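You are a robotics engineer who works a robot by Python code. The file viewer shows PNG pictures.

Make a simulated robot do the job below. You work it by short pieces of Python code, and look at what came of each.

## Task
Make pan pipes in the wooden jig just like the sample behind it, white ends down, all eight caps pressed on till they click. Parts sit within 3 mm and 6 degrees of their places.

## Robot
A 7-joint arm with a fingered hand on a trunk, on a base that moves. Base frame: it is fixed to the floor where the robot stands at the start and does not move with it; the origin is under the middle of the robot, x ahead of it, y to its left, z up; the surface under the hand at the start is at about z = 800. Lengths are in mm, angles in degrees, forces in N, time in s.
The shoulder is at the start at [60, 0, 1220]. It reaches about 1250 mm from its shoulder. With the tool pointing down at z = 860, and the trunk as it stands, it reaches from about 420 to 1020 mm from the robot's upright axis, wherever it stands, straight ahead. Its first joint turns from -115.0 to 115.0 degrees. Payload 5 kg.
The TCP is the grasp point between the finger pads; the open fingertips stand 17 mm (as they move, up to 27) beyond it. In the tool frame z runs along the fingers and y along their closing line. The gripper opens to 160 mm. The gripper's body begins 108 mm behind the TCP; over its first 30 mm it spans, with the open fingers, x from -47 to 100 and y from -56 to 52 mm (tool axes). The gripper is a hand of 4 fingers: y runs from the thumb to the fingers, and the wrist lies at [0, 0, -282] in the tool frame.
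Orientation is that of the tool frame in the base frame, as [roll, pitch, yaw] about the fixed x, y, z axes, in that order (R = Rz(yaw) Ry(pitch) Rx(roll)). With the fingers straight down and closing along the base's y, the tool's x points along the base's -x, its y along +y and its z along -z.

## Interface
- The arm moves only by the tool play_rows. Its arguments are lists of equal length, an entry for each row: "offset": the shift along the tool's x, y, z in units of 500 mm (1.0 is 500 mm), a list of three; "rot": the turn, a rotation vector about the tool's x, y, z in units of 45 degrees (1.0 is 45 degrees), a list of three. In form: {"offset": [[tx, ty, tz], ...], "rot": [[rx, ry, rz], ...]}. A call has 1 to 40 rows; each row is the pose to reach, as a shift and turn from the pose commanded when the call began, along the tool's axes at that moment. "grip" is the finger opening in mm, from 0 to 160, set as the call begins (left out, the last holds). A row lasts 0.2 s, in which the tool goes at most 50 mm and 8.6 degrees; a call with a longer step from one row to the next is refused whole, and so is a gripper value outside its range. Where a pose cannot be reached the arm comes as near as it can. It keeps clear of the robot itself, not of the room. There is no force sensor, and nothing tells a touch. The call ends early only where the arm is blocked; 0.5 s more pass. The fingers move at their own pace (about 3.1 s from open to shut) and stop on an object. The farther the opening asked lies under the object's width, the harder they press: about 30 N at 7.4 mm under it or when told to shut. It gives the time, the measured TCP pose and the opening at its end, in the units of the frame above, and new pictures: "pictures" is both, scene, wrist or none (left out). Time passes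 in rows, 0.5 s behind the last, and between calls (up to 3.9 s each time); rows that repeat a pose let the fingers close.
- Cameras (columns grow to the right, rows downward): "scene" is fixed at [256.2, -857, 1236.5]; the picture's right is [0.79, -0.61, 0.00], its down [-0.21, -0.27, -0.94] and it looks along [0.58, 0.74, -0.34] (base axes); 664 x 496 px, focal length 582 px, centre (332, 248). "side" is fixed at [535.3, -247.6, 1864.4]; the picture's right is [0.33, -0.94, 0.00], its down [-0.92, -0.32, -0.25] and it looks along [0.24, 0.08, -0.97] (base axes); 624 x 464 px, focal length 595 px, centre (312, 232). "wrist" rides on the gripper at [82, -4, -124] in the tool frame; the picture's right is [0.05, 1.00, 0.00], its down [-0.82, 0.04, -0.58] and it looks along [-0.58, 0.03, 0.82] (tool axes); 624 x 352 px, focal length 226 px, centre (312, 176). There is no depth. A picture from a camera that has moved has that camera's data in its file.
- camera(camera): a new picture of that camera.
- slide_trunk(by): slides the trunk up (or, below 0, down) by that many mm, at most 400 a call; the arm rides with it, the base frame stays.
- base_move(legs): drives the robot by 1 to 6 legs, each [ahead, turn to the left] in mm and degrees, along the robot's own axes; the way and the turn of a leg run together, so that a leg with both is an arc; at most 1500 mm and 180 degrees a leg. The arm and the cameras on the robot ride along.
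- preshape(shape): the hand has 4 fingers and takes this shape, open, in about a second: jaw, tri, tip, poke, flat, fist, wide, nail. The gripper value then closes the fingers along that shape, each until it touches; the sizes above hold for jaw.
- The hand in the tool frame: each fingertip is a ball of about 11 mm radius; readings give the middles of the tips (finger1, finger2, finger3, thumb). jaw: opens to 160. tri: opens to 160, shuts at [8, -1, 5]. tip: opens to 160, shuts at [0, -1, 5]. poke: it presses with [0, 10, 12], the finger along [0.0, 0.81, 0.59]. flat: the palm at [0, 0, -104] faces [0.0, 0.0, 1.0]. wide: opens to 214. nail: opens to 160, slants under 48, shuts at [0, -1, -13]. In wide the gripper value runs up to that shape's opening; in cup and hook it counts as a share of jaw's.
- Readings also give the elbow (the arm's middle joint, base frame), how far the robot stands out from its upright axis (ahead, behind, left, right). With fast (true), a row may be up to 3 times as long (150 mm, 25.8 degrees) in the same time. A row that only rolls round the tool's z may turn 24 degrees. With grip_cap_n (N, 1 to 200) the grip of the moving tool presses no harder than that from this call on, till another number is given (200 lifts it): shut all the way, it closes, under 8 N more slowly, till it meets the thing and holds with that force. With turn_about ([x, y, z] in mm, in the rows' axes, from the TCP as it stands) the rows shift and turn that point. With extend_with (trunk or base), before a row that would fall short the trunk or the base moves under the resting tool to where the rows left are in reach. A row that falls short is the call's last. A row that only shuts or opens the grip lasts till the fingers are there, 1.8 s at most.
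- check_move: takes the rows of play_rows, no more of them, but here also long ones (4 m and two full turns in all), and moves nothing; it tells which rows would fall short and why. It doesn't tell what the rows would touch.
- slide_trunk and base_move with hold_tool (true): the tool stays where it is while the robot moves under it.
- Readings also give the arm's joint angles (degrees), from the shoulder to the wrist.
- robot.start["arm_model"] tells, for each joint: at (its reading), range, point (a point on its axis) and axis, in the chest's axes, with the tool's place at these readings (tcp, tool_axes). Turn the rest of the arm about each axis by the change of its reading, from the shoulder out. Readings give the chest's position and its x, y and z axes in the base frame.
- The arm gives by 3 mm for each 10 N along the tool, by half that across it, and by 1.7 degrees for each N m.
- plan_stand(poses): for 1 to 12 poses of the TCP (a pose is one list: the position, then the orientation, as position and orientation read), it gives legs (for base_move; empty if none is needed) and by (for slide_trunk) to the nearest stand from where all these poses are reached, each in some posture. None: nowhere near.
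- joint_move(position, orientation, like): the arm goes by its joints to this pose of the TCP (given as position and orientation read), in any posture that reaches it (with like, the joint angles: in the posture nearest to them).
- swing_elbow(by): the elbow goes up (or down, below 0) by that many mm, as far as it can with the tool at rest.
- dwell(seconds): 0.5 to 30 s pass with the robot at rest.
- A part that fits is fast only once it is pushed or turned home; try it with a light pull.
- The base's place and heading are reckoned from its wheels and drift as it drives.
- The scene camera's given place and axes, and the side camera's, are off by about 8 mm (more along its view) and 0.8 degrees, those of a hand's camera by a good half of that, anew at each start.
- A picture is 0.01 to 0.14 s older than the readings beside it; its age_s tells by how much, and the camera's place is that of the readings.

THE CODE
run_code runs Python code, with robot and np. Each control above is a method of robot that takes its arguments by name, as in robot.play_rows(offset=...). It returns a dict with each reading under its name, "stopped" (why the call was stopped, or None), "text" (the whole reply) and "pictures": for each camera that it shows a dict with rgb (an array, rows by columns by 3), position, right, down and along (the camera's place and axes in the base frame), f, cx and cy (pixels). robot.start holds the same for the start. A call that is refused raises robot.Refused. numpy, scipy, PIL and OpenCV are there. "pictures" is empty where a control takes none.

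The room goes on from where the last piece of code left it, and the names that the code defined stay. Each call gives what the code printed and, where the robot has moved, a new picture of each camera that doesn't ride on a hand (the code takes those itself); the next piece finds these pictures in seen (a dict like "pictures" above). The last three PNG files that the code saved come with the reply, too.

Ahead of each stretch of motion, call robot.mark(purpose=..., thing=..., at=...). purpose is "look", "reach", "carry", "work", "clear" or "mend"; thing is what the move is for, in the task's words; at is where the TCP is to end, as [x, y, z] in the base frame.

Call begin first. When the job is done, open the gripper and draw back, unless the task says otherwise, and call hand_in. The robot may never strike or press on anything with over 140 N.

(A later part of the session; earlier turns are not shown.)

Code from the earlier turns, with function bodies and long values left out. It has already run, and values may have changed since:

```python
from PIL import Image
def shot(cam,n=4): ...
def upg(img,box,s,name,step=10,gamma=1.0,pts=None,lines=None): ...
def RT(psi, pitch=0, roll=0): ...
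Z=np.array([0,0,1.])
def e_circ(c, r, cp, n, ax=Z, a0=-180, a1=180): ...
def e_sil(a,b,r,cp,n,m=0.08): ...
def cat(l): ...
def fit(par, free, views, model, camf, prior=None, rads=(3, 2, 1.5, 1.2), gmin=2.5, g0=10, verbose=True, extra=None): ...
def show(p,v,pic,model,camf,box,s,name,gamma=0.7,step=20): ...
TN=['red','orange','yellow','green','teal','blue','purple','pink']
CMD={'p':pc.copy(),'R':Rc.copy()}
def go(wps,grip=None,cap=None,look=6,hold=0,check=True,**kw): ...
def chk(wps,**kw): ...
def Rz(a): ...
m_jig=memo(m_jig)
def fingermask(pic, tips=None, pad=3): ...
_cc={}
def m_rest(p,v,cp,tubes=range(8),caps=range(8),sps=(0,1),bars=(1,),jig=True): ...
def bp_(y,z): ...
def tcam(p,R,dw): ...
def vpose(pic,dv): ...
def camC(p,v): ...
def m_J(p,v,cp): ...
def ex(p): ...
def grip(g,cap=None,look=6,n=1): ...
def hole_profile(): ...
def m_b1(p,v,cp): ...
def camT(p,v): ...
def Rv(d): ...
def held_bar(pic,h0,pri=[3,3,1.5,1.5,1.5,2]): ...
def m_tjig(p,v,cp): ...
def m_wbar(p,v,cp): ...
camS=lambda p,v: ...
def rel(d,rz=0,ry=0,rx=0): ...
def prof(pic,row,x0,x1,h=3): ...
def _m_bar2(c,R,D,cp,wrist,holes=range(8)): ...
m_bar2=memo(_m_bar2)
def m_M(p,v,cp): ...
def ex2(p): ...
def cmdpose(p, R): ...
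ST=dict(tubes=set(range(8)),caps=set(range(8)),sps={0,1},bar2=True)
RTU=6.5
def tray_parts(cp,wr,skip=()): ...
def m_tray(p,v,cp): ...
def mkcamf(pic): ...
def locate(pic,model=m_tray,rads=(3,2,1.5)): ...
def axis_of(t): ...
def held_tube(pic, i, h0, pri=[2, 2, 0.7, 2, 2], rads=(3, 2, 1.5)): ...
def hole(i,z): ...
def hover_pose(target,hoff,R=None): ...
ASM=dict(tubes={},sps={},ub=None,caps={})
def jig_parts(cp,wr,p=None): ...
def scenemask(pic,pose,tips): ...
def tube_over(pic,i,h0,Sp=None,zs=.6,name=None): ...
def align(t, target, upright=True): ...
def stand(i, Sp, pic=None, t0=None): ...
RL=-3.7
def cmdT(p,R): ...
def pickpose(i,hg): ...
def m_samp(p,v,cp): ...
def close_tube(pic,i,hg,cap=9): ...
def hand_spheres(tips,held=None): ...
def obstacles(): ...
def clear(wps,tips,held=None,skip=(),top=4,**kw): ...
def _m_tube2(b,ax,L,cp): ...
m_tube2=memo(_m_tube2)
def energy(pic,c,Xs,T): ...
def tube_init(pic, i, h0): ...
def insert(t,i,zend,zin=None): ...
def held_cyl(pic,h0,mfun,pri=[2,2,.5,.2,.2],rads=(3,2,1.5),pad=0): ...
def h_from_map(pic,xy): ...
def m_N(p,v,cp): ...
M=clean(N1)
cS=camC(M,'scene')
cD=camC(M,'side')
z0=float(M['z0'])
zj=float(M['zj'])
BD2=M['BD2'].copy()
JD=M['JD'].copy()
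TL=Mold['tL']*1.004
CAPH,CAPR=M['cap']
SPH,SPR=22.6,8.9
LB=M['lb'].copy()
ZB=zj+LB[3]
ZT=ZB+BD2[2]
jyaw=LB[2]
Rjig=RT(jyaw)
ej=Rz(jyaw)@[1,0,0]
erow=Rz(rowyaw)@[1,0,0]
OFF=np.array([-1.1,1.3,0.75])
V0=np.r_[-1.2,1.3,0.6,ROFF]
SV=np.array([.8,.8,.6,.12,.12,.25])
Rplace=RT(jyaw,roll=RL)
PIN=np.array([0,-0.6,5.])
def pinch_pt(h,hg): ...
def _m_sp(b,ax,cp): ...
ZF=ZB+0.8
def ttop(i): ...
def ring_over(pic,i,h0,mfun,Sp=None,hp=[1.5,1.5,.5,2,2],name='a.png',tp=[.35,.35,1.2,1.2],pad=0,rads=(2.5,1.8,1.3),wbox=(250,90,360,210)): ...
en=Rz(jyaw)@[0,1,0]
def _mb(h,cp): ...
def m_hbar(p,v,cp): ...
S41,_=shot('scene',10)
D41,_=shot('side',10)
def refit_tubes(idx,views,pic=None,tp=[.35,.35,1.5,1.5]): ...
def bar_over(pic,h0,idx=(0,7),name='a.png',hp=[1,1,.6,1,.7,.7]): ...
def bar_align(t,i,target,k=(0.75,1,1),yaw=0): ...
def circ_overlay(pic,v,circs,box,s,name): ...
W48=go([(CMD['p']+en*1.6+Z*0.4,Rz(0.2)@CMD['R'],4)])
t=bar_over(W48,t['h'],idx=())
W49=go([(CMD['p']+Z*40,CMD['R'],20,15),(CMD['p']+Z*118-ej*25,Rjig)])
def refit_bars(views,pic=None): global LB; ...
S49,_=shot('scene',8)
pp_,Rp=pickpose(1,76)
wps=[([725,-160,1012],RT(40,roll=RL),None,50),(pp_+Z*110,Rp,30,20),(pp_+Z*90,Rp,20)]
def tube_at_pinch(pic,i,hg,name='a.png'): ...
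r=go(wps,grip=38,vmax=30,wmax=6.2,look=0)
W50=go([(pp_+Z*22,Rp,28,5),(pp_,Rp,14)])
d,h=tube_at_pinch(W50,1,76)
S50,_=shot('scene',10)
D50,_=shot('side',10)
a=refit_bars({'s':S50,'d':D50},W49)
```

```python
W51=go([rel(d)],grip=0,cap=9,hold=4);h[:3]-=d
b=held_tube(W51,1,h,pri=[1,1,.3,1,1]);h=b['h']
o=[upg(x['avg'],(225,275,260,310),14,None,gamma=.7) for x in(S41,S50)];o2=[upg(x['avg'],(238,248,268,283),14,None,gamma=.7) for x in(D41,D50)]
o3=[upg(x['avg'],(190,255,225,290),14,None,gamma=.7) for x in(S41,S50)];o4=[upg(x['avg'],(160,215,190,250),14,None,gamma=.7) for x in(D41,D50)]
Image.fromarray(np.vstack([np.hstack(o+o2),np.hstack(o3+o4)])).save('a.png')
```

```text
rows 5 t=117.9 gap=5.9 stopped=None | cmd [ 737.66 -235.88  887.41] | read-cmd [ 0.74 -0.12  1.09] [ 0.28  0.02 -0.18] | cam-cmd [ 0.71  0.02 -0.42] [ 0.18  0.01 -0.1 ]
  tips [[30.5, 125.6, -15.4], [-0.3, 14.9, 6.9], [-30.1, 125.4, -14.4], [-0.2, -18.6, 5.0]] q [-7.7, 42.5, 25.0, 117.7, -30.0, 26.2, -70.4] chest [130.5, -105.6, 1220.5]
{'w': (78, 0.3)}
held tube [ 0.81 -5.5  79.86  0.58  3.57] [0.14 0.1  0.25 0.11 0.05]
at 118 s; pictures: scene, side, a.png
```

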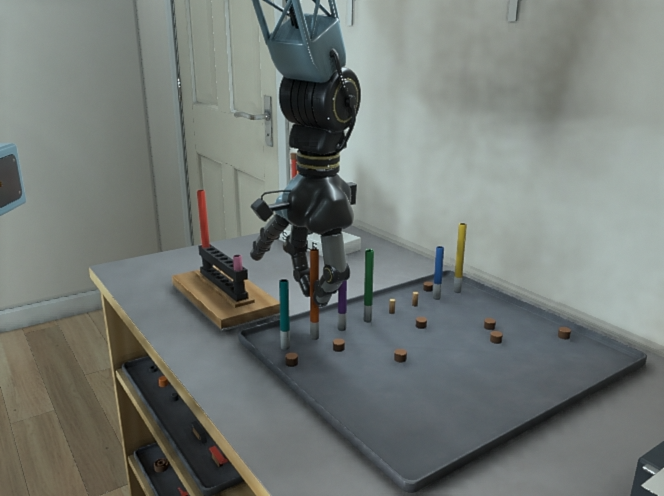

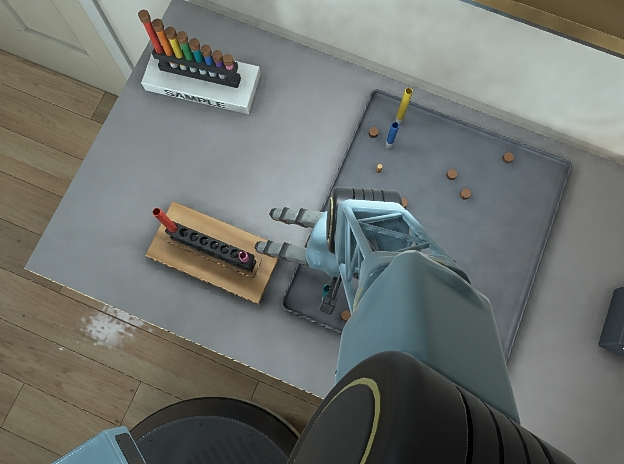

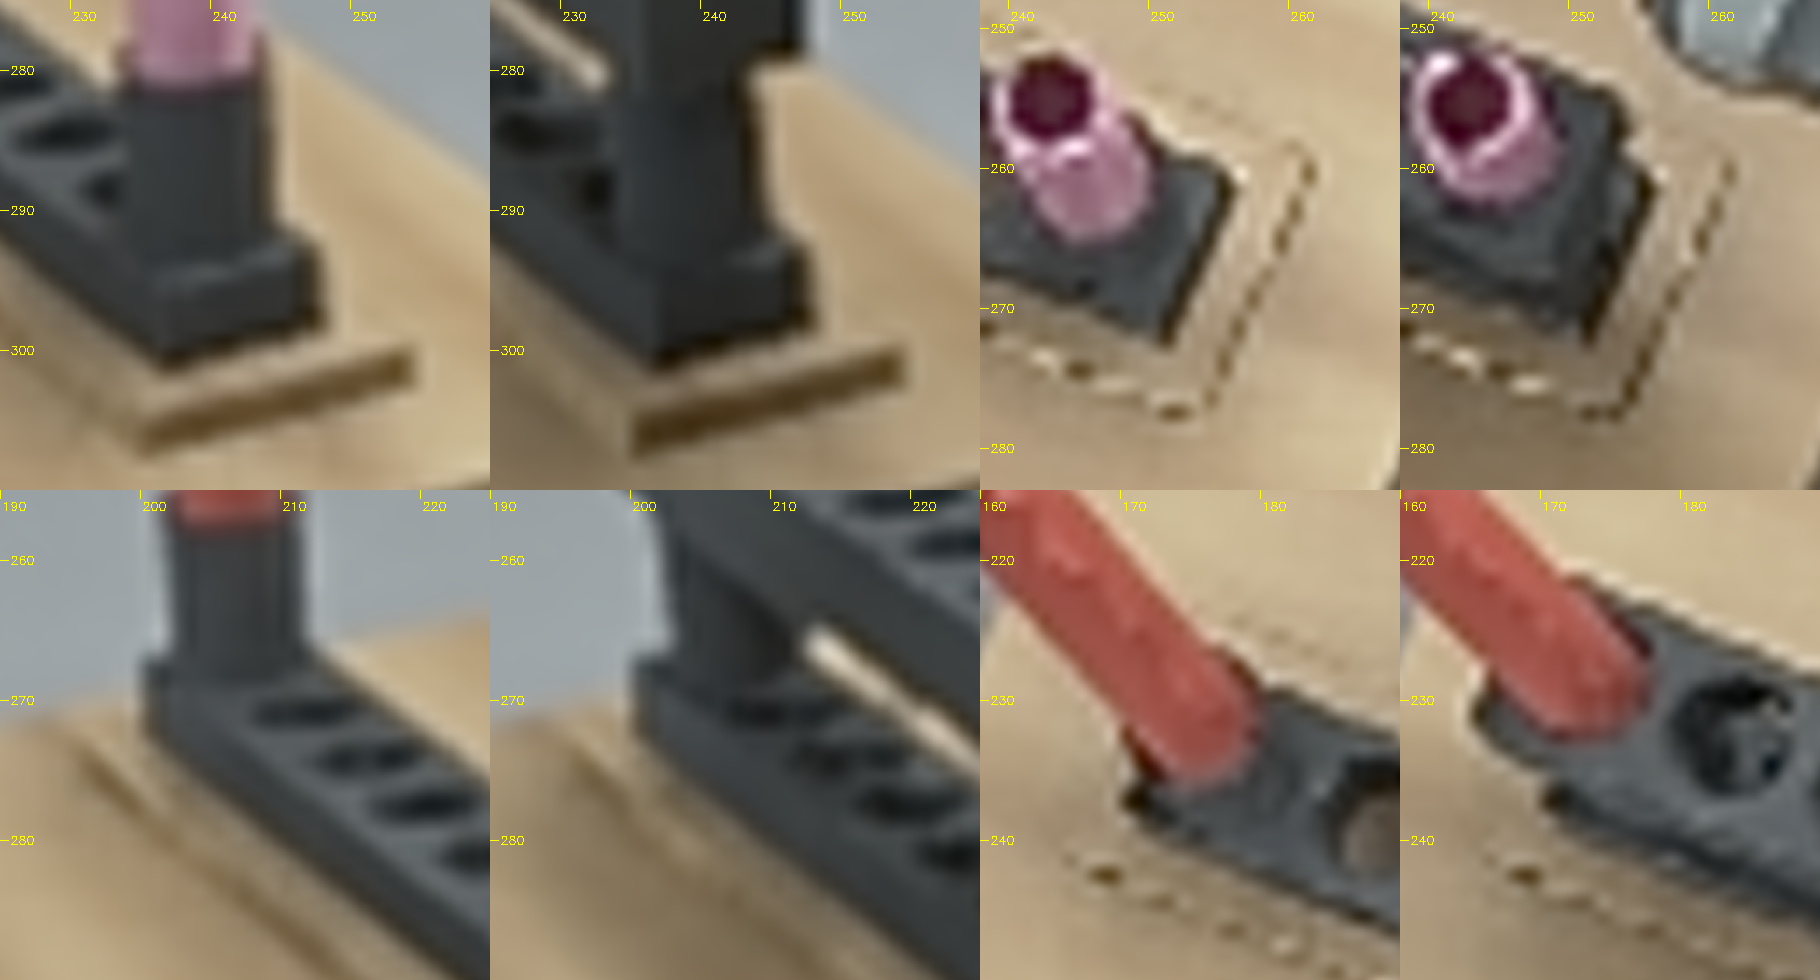

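```python
ST['tubes'].discard(1);ASM['ub']=np.r_[LB[:2]-en[:2]*0.5-ej[:2]*0.3,LB[2],ZT+24.4];ZU=ASM['ub'][3]+BD2[2]
def jig_parts(cp,wr,p=None):
    l=[];s=[]
    def add(a): l.extend(a[0]);s.extend(a[1])
    def sol(a): s.extend(a[1])
    sol(m_bar2([*LB[:2],ZB],Rz(LB[2]),BD2,cp,wr));add(m_jig(M['jig'],zj,JD,inner=False))
    s.append(('box',np.r_[M['jig'][:2],zj+2.8],Rz(M['jig'][2]),[84.5,17.5,2.8]))
    for i,t in ASM['tubes'].items(): s.append(('cyl',np.r_[t[:2],ZF],np.r_[t[:2],ZF]+axis_of(t[2:])*(TL[i]+1),RTU+1.0))
    for i,t in ASM['sps'].items(): s.append(('cyl',np.r_[t,ZT],np.r_[t,ZT+24],SPR))
    u=ASM['ub'] if p is None or 'ub' not in p else np.r_[p['ub'][:3],ASM['ub'][3]];add(m_bar2([*u[:2],u[3]],Rz(u[2]),BD2,cp,wr))
    for i,t in ASM['caps'].items(): s.append(('cyl',t-Z,t+Z*(CAPH+1),CAPR+1))
    return l,s
def uhole(i,z): u=ASM['ub'];return np.r_[u[:2],z]+Rz(u[2])@[BD2[3]*(3.5-i),0,0]
def tube_over(pic,i,h0,hp=[2,2,.6,2,2],name='a.png'):
    pic['mask']=fingermask(pic,pad=1);_cc.clear();Sp,_=shot('scene',8);pic['S']=Sp
    Sp['mask']=scenemask(Sp,vpose(pic,V0),pic['r']['fingertips']);u0=ASM['ub'][:3].copy()
    def mod(p,v,cp):
        P_,R=vpose(pic,p['v']);h=p['h'];l,s=jig_parts(cp,v[0]=='w',p)
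        l2,s2=m_tube2(P_+R@h[:3],R@(axis_of(h[3:])*[1,1,-1]),TL[i],cp);return (*cat(l+l2),s+s2)
    cf=mkcamf(pic)
    a=fit({'v':V0,'h':h0,'ub':u0},['v','h','ub'],{'w':pic,'s':Sp},mod,cf,{'v':(V0,SV),'h':(h0,hp),'ub':(u0,[.5,.5,.3])},rads=(2.5,1.8,1.3))
    P_,R=vpose(pic,a['v']);h=a['h'];b=P_+R@h[:3];ax=R@(axis_of(h[3:])*[1,1,-1]);pic['v']=a['v'];pic['pose']=(P_,R);ASM['ub'][:3]=a['ub']
    Rj=Rz(jyaw);print('true-cmd',a['v'],'held',h)
    print('upper hole rel lower',(Rj.T@(uhole(i,0)-hole(i,0)))[:2],'| foot rel upper hole',Rj.T@(b-uhole(i,ZU)),'rel lower',Rj.T@(b-hole(i,ZT)),'lean',np.degrees(Rj.T@ax)[:2])
    o1=show(a,'w',pic,mod,cf,(250,50,370,280),4.5,None);o2=show(a,'s',Sp,mod,cf,(180,175,265,305),8,None)
    Image.fromarray(np.hstack([o1,o2[:o1.shape[0]]])).save(name)
    return dict(b=b,ax=ax,h=h,v=a['v'],P=P_,R=R)
def carry_wps(i,h,mid):
    ph,Rh=hover_pose(uhole(i,ZU+4),h[:3],Rplace);zh=ph[2]
    over=np.r_[hole(7,0)[:2]-OFF[:2],ttop(7)[2]+h[2]+14]
    if i<=4: tail=[(over-ej*22,Rh,None,30),(ph+Z*(over[2]-zh)*0.75,Rh,28,18),(ph,Rh,14)]
    else: tail=[(over-ej*22,Rh,None,20),(np.r_[ph[:2],over[2]],Rh,20,7),(ph,Rh,14)]
    return mid+tail,ph
def heldseg(h,i): ax=axis_of(h[3:])*[1,1,-1];return (h[:3]+ax*5,h[:3]+ax*(TL[i]-5),6.5)
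wps,ph=carry_wps(1,h,[(CMD['p']+Z*70,CMD['R'],22,30),([722,-185,1000],RT(40,roll=RL),None,40)])
c=clear(wps,W51['r']['fingertips'],held=heldseg(h,1),skip=('peg orange',),top=6);assert c>1
robot.mark(purpose='carry',thing='orange tube',at=list(ph-Z*61))
W52=go(wps)
h=tube_init(W52,1,h);t=tube_over(W52,1,h)
```

```text
rows 22 [('ub', (1.7, 'held', 22.0)), ('jig red', (5.6, 'f2', 21.0)), ('jig pink', (8.4, 'held', 15.75)), ('tray teal', (33.7, 'held', 5.75)), ('tray purple', (35.1, 'thumb', 0.75)), ('cap1', (35.4, 'held', 0.0))]
rows 22 t=122.9 gap=10.1 stopped=None | cmd [707.75  28.27 966.71] | read-cmd [-2.05  1.63  1.09] [ 0.3   0.22 -0.17] | cam-cmd [-0.58  3.23  0.26] [ 0.56  0.16 -0.17]
  tips [[30.5, 97.9, 3.8], [0.2, 12.8, 5.9], [-30.8, 94.9, 5.6], [-0.2, -18.9, 4.1]] q [-17.1, 43.6, 50.7, 117.4, -45.4, 45.3, -118.3] chest [130.6, -105.6, 1220.5]
{'w': (234, 0.26), 's': (264, 0.24)}
true-cmd [-2.12  1.81  0.3   0.18  0.29 -0.14] held [ 0.47 -5.4  80.13 -0.05  2.9 ]
upper hole rel lower [ 0.27 -0.27] | foot rel upper hole [0.3  1.17 3.29] rel lower [ 0.56  0.9  44.6 ] lean [-0.03 -0.95]
at 123 s; pictures: scene, side, a.png
```

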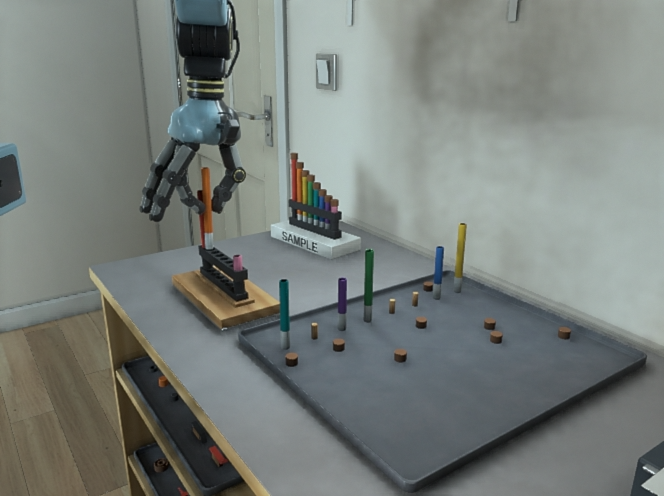

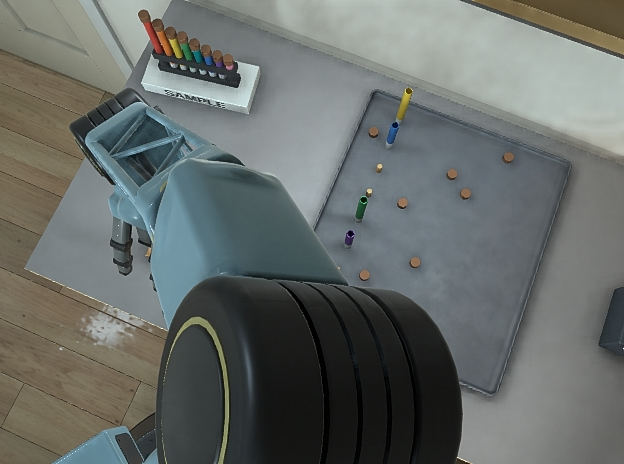

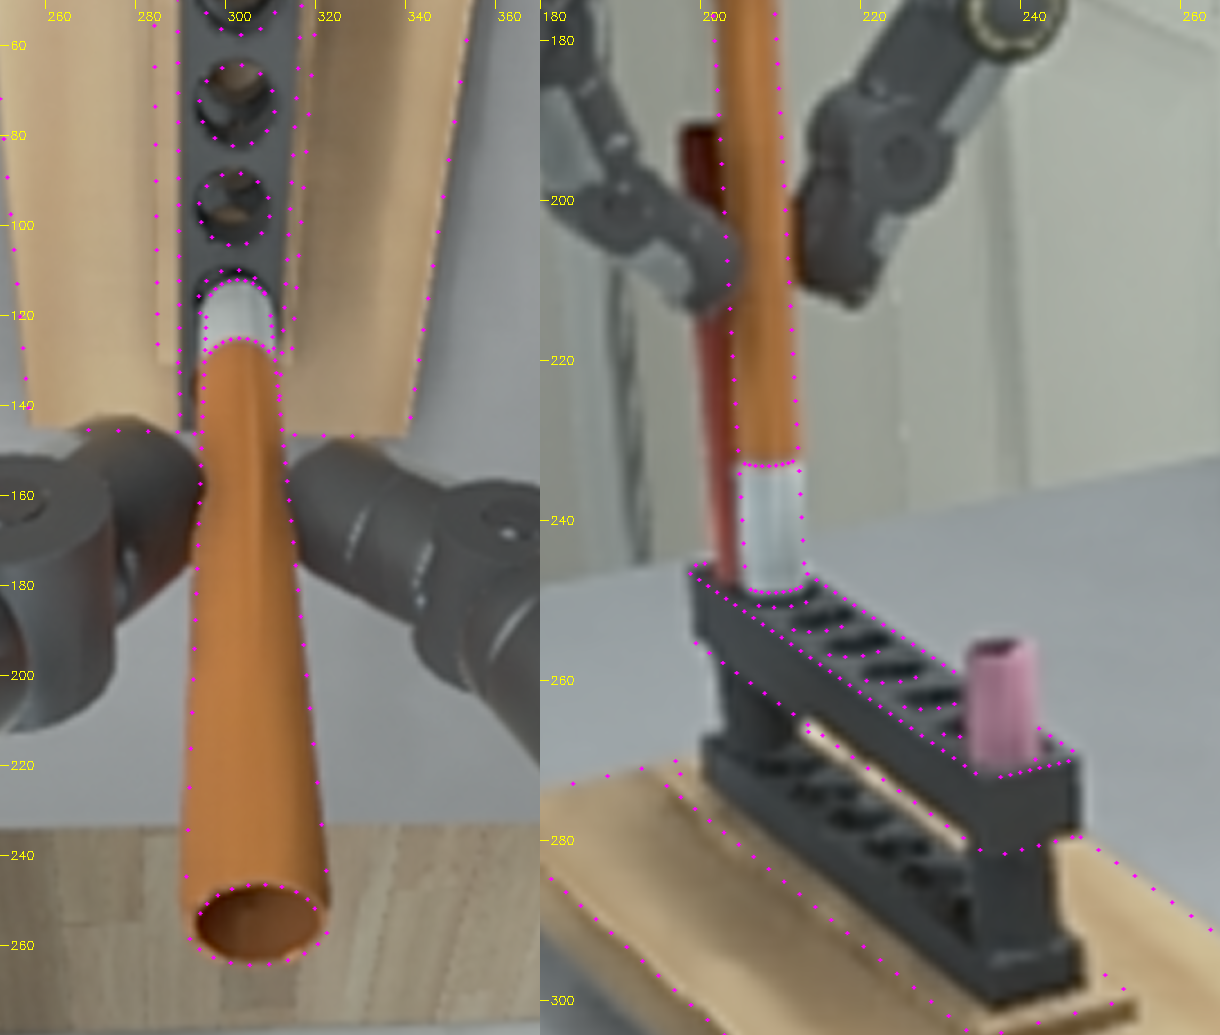

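```python
def through_upper(t,i):
    p1,R1=align(t,uhole(i,ZU+1.8));p2=p1+(hole(i,ZT+3)-uhole(i,ZU+1.8))
    return go([(p1,R1,6,0.3),(p1-Z*6,R1,4,0),(p2,R1,12)])
W53=through_upper(t,1)
t=tube_over(W53,1,t['h'],hp=[.4,.6,.3,.5,.7])
```

```text
rows 6 t=124.6 gap=8.5 stopped=None | cmd [707.27  27.78 925.1 ] | read-cmd [-0.17  0.02  1.2 ] [ 0.31  0.07 -0.17] | cam-cmd [0.55 2.08 0.21] [ 0.32  0.1  -0.17]
  tips [[30.5, 97.9, 3.8], [-0.1, 12.9, 7.8], [-30.8, 94.9, 5.6], [0.0, -18.1, 4.3]] q [-20.2, 46.0, 46.3, 118.1, -50.1, 41.0, -114.6] chest [130.6, -105.5, 1220.5]
{'w': (173, 0.27), 's': (243, 0.27)}
true-cmd [-0.9   1.83  0.8   0.04  0.09  0.  ] held [ 0.72 -6.21 80.33 -0.31  3.95]
upper hole rel lower [ 0.67 -2.17] | foot rel upper hole [ -0.96  -0.15 -38.04] rel lower [-0.29 -2.32  3.26] lean [0.38 1.26]
at 125 s; pictures: scene, side, a.png
```

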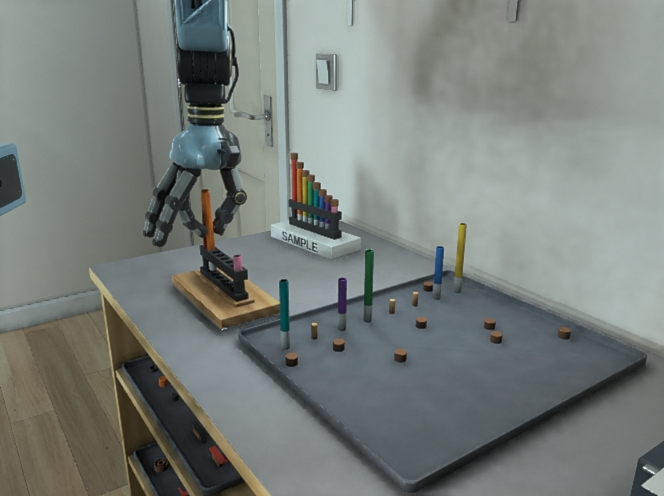

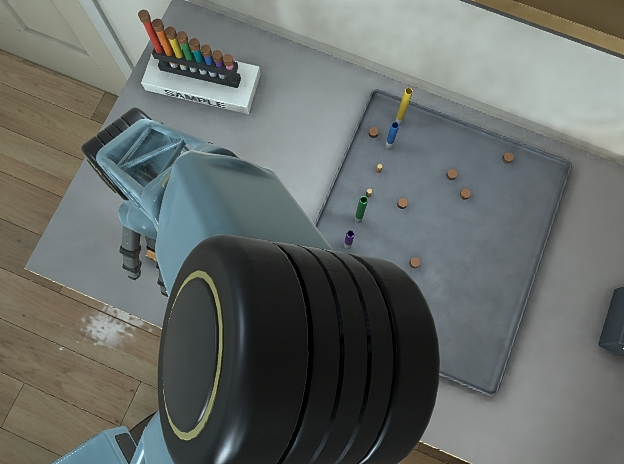

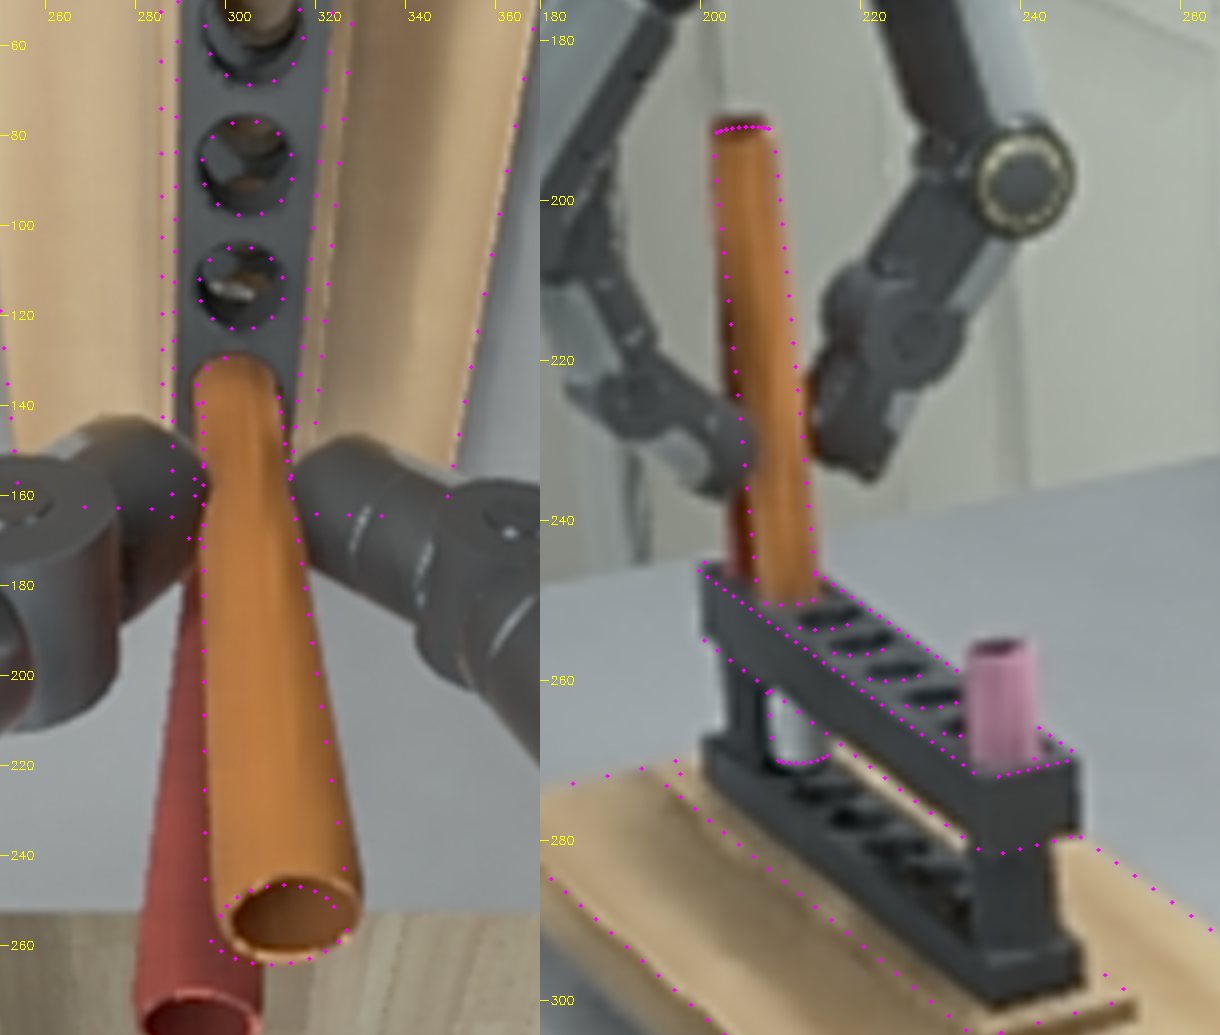

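```python
hh=np.array([0.9,-7.0,80.2,0.2,5.0]);t=tube_over(W53,1,hh,hp=[.6,1.5,.3,.7,1.5])
```

```text
{'w': (181, 0.26), 's': (238, 0.28)}
true-cmd [-0.74  1.96  0.76  0.09  0.15 -0.04] held [ 1.17 -7.44 80.54 -0.22  5.01]
upper hole rel lower [ 0.87 -2.34] | foot rel upper hole [ -1.41  -1.25 -38.35] rel lower [-0.54 -3.59  2.95] lean [0.24 2.25]
at 125 s; pictures: a.png
```

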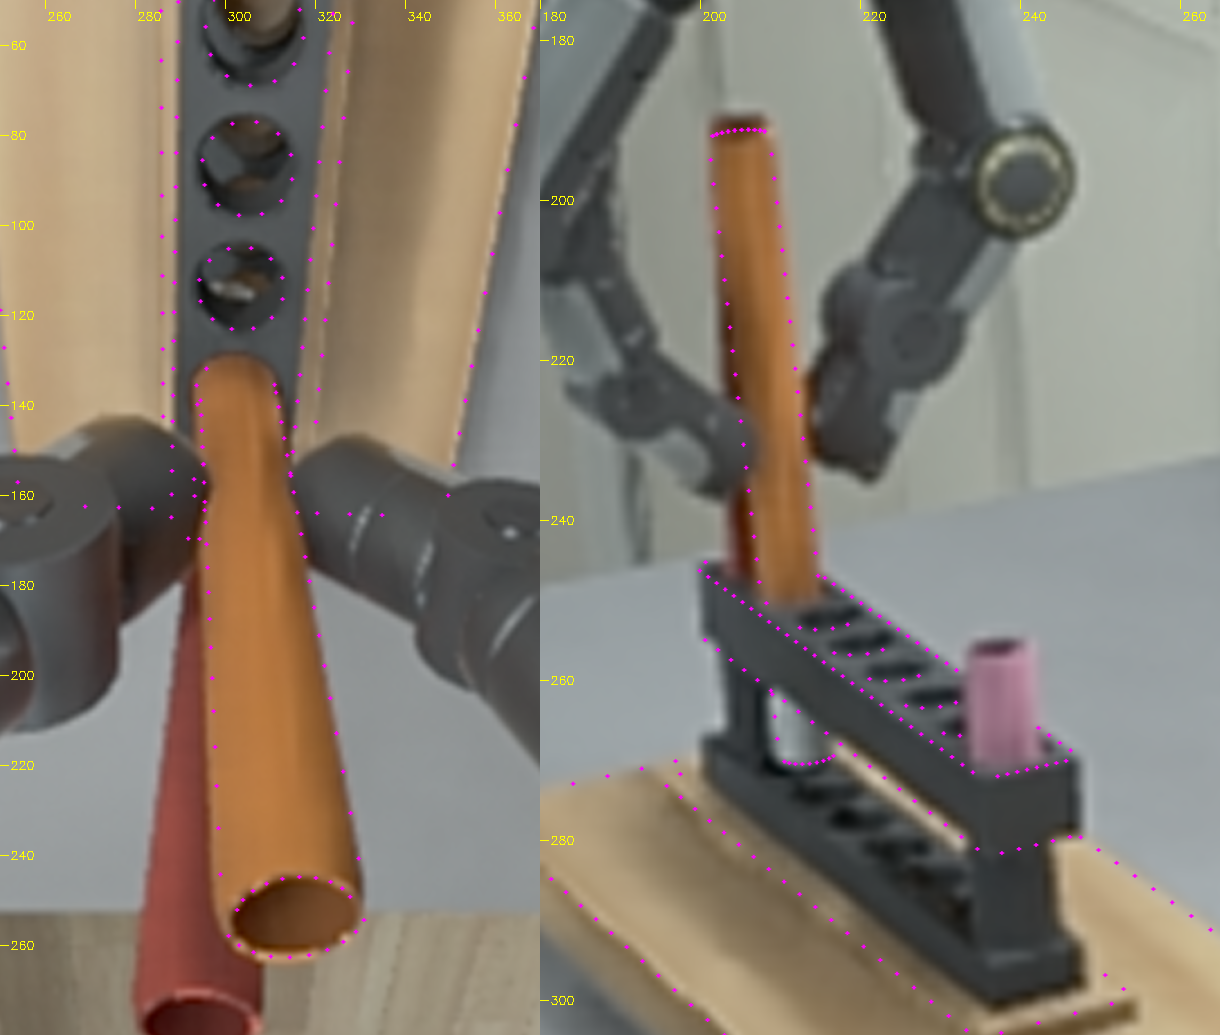

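```python
p1,R1=align(t,hole(1,ZT+2.4))
W54=go([(p1,R1,5)])
t=tube_over(W54,1,t['h'],hp=[.6,1.5,.3,.7,1.5])
```

```text
rows 3 t=125.6 gap=8.5 stopped=None | cmd [706.88  28.01 924.63] | read-cmd [ 0.22 -0.11  0.87] [-0.14 -0.04 -0.17] | cam-cmd [ 0.53  0.59 -1.34] [-0.1  -0.08 -0.3 ]
  tips [[30.5, 97.9, 3.8], [-0.1, 12.9, 7.8], [-30.8, 94.9, 5.6], [0.0, -18.1, 4.3]] q [-19.6, 47.4, 47.1, 116.7, -48.3, 43.2, -116.7] chest [131.0, -105.7, 1220.5]
{'w': (191, 0.2), 's': (237, 0.19)}
true-cmd [ 0.06  1.06  0.07  0.07  0.04 -0.08] held [ 0.84 -7.5  80.59  0.04  5.18]
upper hole rel lower [ 1.19 -1.8 ] | foot rel upper hole [ -1.69   0.71 -39.64] rel lower [-0.5  -1.09  1.66] lean [-0.25  0.28]
at 126 s; pictures: scene, side, a.png
```

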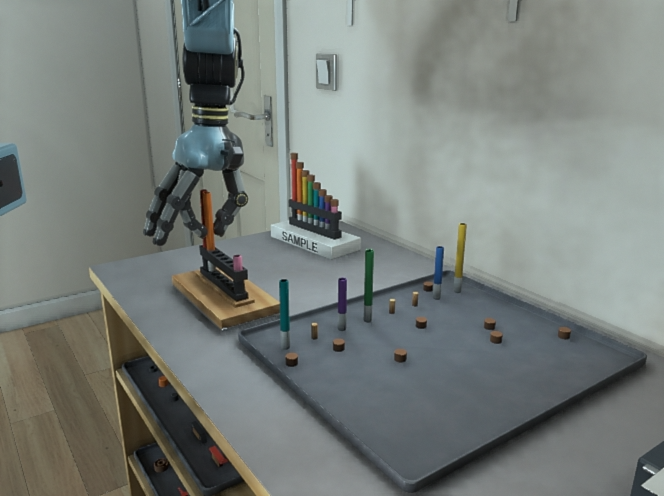

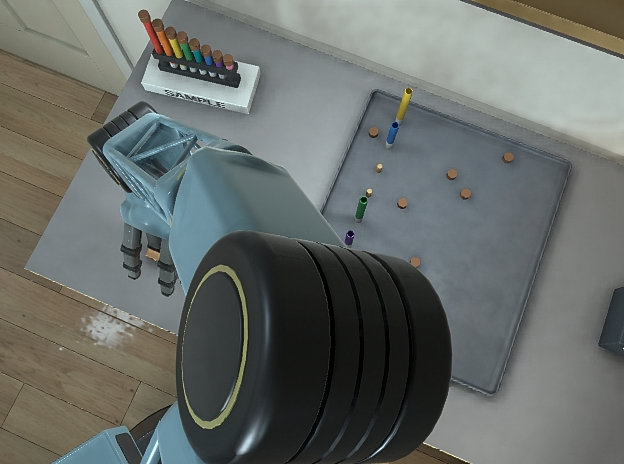

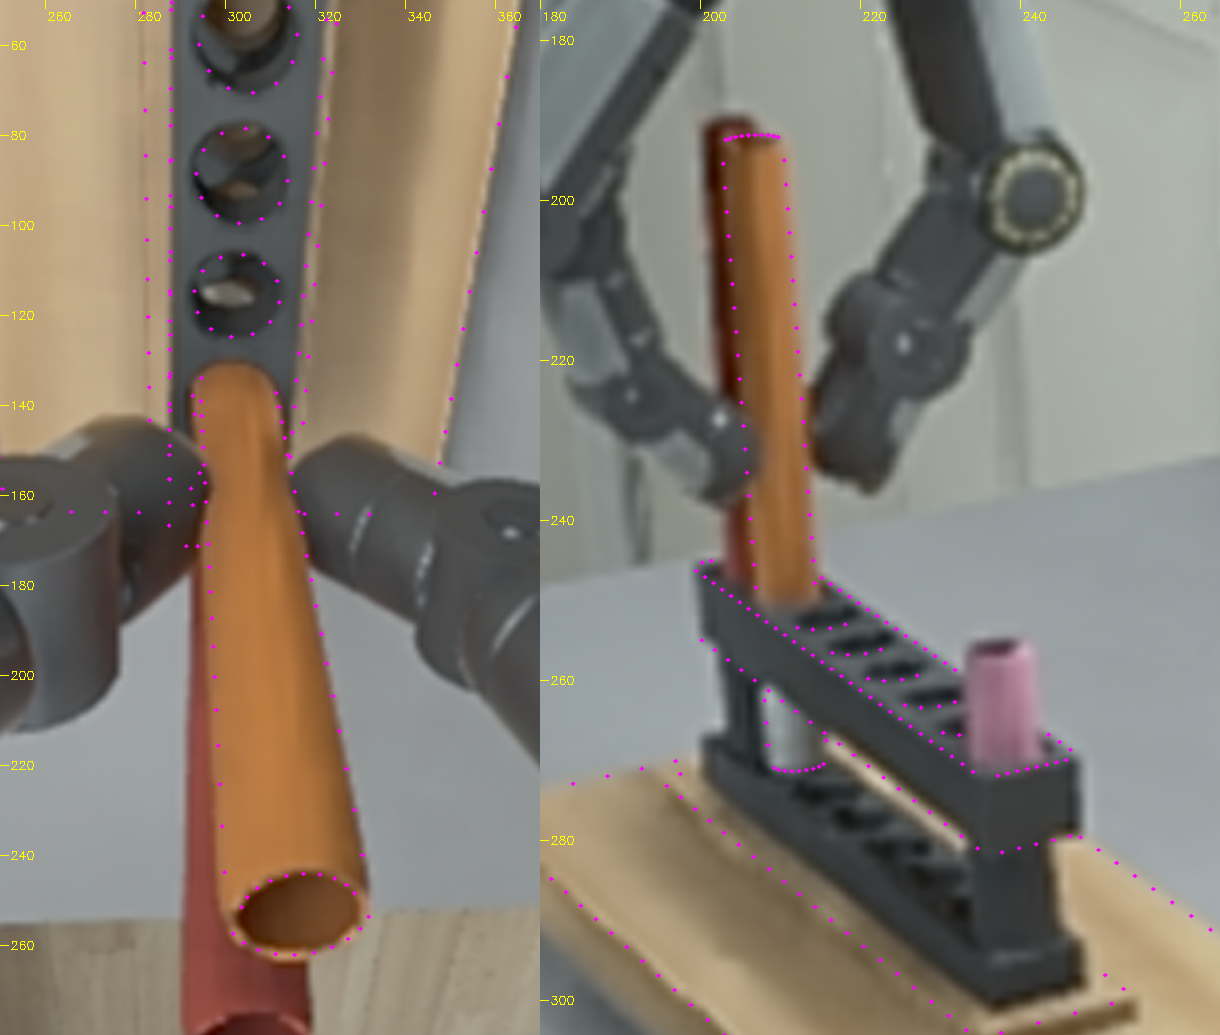

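```python
p1=CMD['p']+en*0.8+ej*0.1
W55=go([(p1,CMD['R'],3,.2),(p1-Z*7,CMD['R'],3.5)])
t=tube_over(W55,1,t['h'],hp=[.6,1.5,1,.7,1.5])
```

```text
rows 3 t=126.6 gap=8.5 stopped=None | cmd [706.09  28.18 917.63] | read-cmd [-1.49  1.52  1.47] [-0.04 -0.05 -0.07] | cam-cmd [0.04 1.17 0.69] [-0.08 -0.15 -0.14]
  tips [[30.5, 97.9, 3.8], [-0.1, 12.9, 7.8], [-30.8, 94.9, 5.6], [0.0, -18.1, 4.3]] q [-20.0, 47.7, 46.6, 116.9, -48.9, 42.6, -116.2] chest [130.7, -105.5, 1220.5]
{'w': (178, 0.31), 's': (228, 0.22)}
true-cmd [-0.92  1.89  0.77  0.05  0.03 -0.07] held [ 0.64 -7.73 79.75  0.23  5.3 ]
upper hole rel lower [ 1.22 -0.46] | foot rel upper hole [ -0.72   0.91 -45.12] rel lower [ 0.5   0.44 -3.82] lean [-0.41  0.42]
at 127 s; pictures: scene, side, a.png
```

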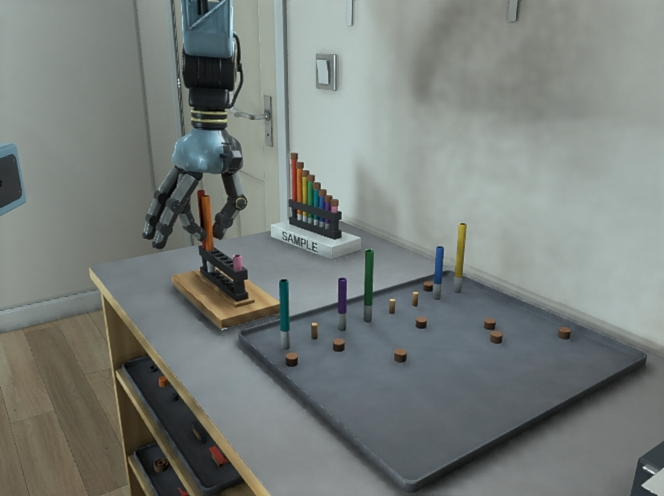

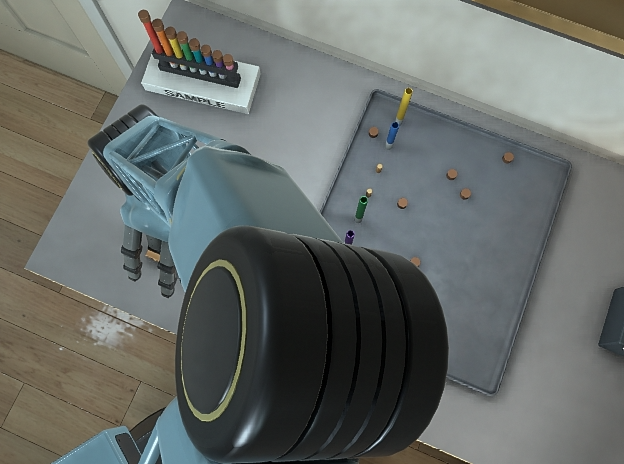

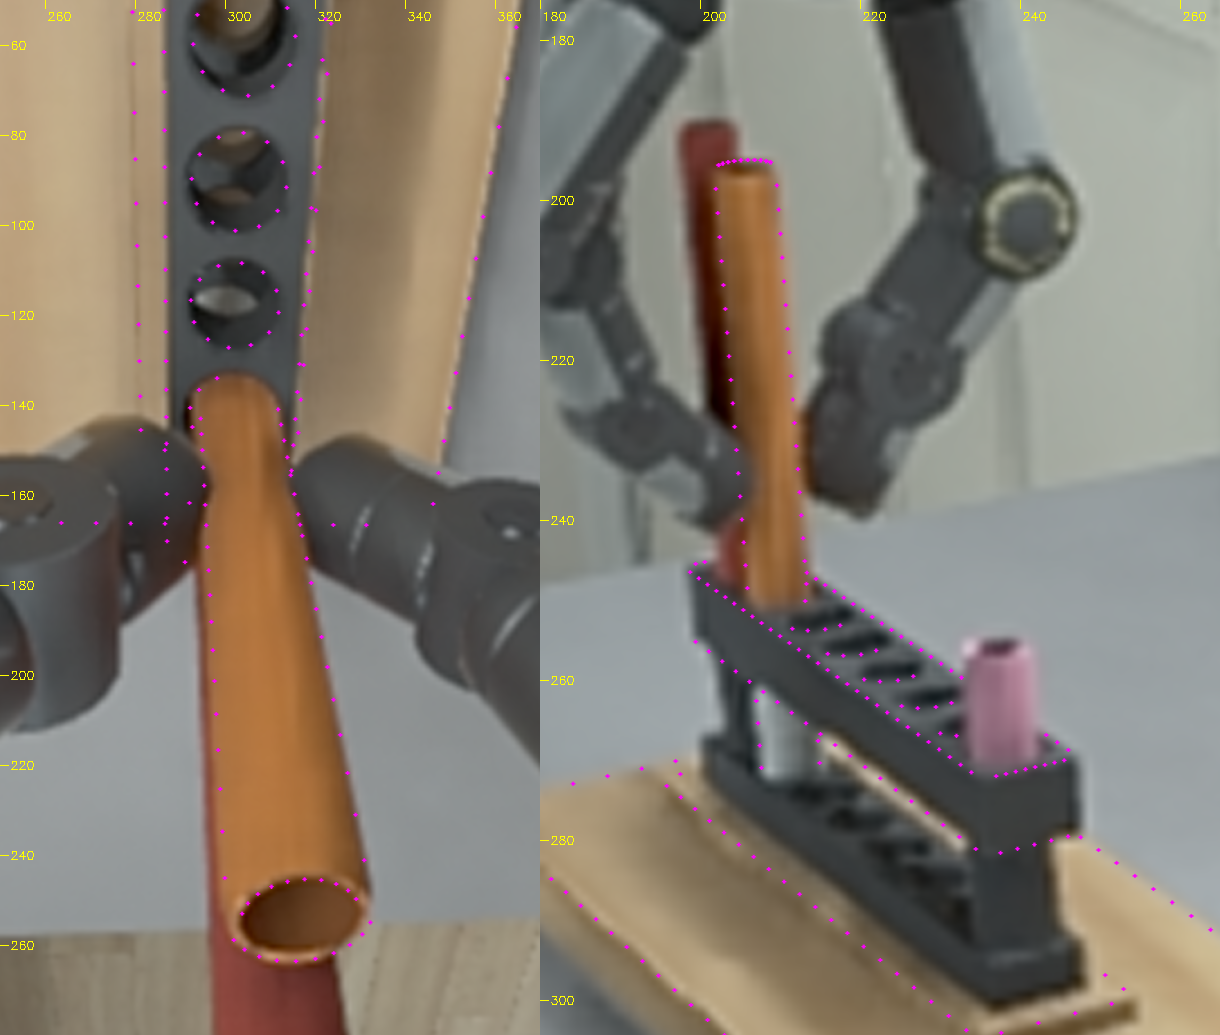

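```python
r=go([(CMD['p']-Z*10.6-en*0.3-ej*0.4,CMD['R'],7)],look=0)
robot.mark(purpose='clear',thing='orange tube',at=list(CMD['p']))
W56=grip(38,cap=200);ASM['tubes'][1]=np.r_[hole(1,0)[:2],0,0]
def tops(Sp,idx,name=None):
    # height of each tube's top from the scene picture
    out={}
    for i in idx:
        def mod(p,v,cp):
            t=p['t'];b=np.r_[hole(i,0)[:2],ZU];top=np.r_[hole(i,0)[:2]+en[:2]*t[0],t[1]]
            return (*cat([e_circ(top,RTU,cp,10,Z,115,245),e_sil(top-Z*10,top,RTU,cp,6)]),[])
        t0=np.array([0,ZF+TL[i]]);a=fit({'t':t0},['t'],{'s':Sp},mod,camS,{'t':(t0,[1.5,3])},rads=(2,1.5),verbose=False);out[TN[i]]=(a['t']-t0).round(1).tolist()
    print('top (across, up) rel expected',out)
OFFT=np.array([-1.0,0.8,0.2])
pp_,Rp=pickpose(2,76)
wps=[(CMD['p']-ej*50+Z*70,CMD['R'],30,30),([790,-130,1003],RT(35,roll=RL),None,50),(pp_-erow*135+Z*72,Rp,36,30),(pp_-erow*25+Z*12,Rp,30,15),(pp_,Rp,14)]
c=clear(wps,W56['r']['fingertips'],top=6);chk(wps);assert c>5
robot.mark(purpose='reach',thing='yellow tube',at=list(pp_))
W57=go(wps)
d,h=tube_at_pinch(W57,2,76)
S57,_=shot('scene',8);tops(S57,[0,1,7]);upg(S57['avg'],(180,180,265,310),8,'b.png',gamma=.7)
```

```text
rows 2 t=127.5 gap=9.7 stopped=None | cmd [706.36  27.75 907.03] | read-cmd [-1.66  0.65  1.47] [-0.14 -0.04 -0.17]
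  tips [[30.5, 97.9, 3.8], [0.1, 13.3, 5.5], [-30.8, 94.9, 5.6], [0.2, -18.9, 3.5]] q [-20.7, 48.6, 45.6, 116.8, -49.8, 41.8, -115.6] chest [130.7, -105.6, 1220.5]
t=129.2 gap=38.2 stopped=None | cmd [706.36  27.75 907.03] | read-cmd [-1.66  0.85  1.87] [-0.14 -0.04 -0.07] | cam-cmd [-0.75  3.33 -0.22] [-0.01 -0.18 -0.08]
  tips [[29.0, 118.3, -9.0], [0.4, 28.1, 6.0], [-29.5, 123.3, -14.1], [-0.1, -32.0, 4.4]] q [-20.7, 48.5, 45.7, 116.8, -49.8, 41.8, -115.5] chest [130.6, -105.5, 1220.5]
rows 23 [('jig orange', (10.3, 'thumb', 0.0)), ('tray yellow', (10.9, 'thumb', 23.0)), ('tray blue', (12.1, 'thumb', 19.5)), ('jig red', (15.8, 'thumb', 0.0)), ('ub', (16.3, 'thumb', 0.0)), ('wall', (30.1, 'palm', 23.0))]
23 every row is in reach
fingertips at the last pose, as now bent (base frame): [[1027.0, -142.0, 905.0], [1050.0, -232.0, 884.0], [1087.0, -141.0, 910.0], [1045.0, -293.0, 882.0]]
rows 23 t=134.3 gap=38.3 stopped=None | cmd [1048.2  -262.38  887.43] | read-cmd [0.7  1.78 0.47] [-0.    0.25 -0.18] | cam-cmd [ 0.09  1.32 -0.99] [-0.12  0.23 -0.14]
  tips [[29.6, 124.4, -14.5], [0.4, 28.1, 6.0], [-29.6, 123.0, -13.1], [-0.1, -32.0, 4.4]] q [-18.0, 68.4, 28.2, 58.1, -26.4, 59.4, -81.1] chest [130.6, -105.5, 1220.5]
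{'w': (141, 0.3)}
true-cmd [-1.01  1.29 -0.26  0.06  0.32 -0.17] [0.12 0.06 0.17 0.04 0.08 0.03]
{'w': (87, 0.37)}
held tube [-0.46 -5.77 80.28  0.28  3.5 ] [0.15 0.11 0.27 0.11 0.07]
map [-0.07 -0.46 -0.49] direct [-0.09 -0.54 -0.58]
top (across, up) rel expected {'red': [1.5, 0.5], 'orange': [0.6, -0.4], 'pink': [-0.6, -0.3]}
at 134 s; pictures: scene, side, a.png, b.png
```

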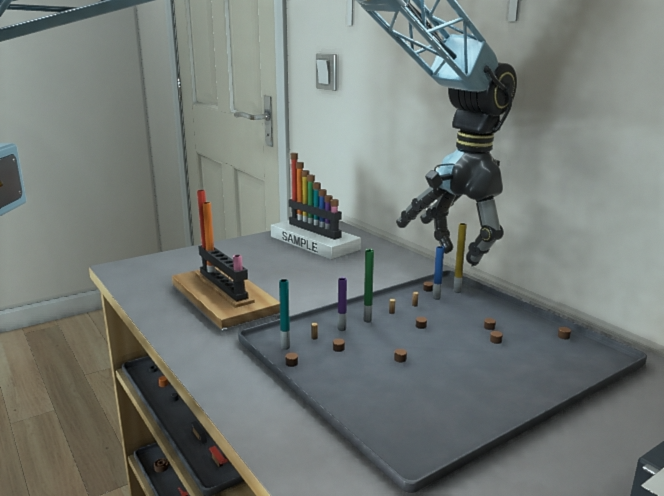

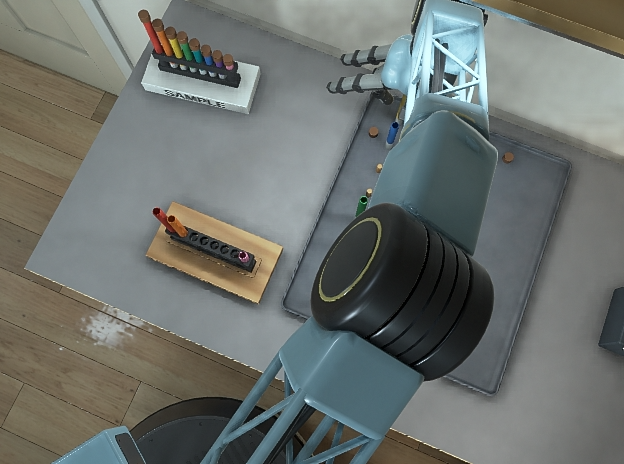

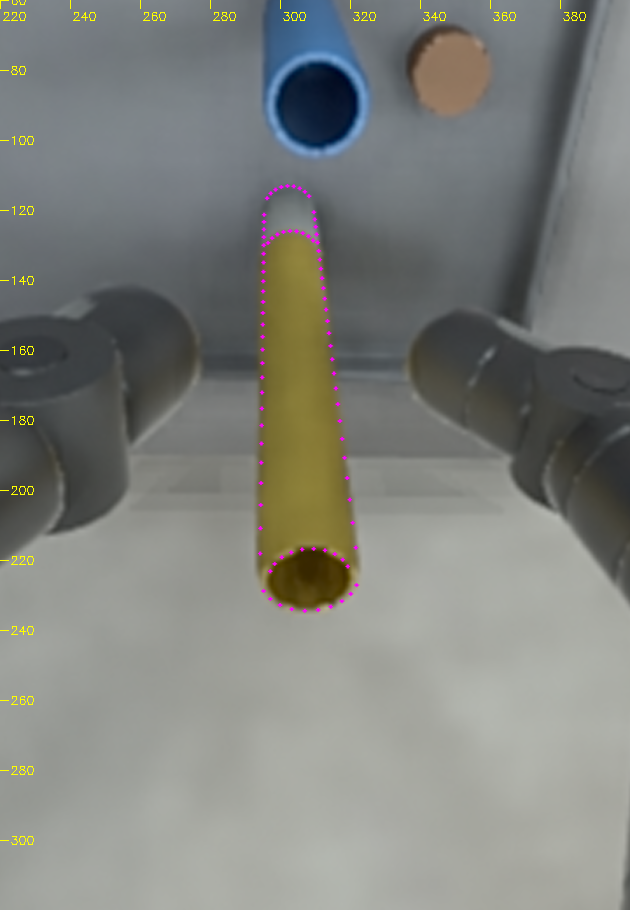

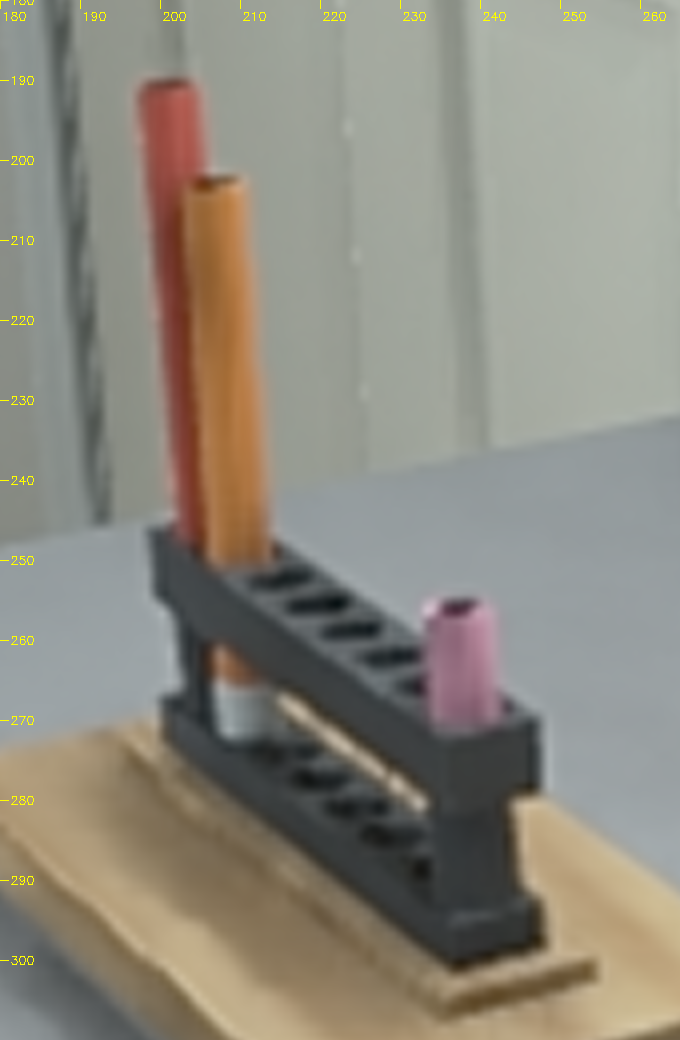

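```python
D57,_=shot('side',4)
upg(D57['avg'],(400,0,560,90),8,'a.png',gamma=.7);upg(S57['avg'],(400,0,600,160),6,'b.png',gamma=.7)
p,R=vpose(W57,V0);wp=p+R@[0,0,-282];print(wp,cD.proj(wp),cS.proj(wp))
```

```text
[1045.51 -279.21 1169.45] [448.94  12.82] [482.42  86.72]
at 134 s; pictures: a.png, b.png
```

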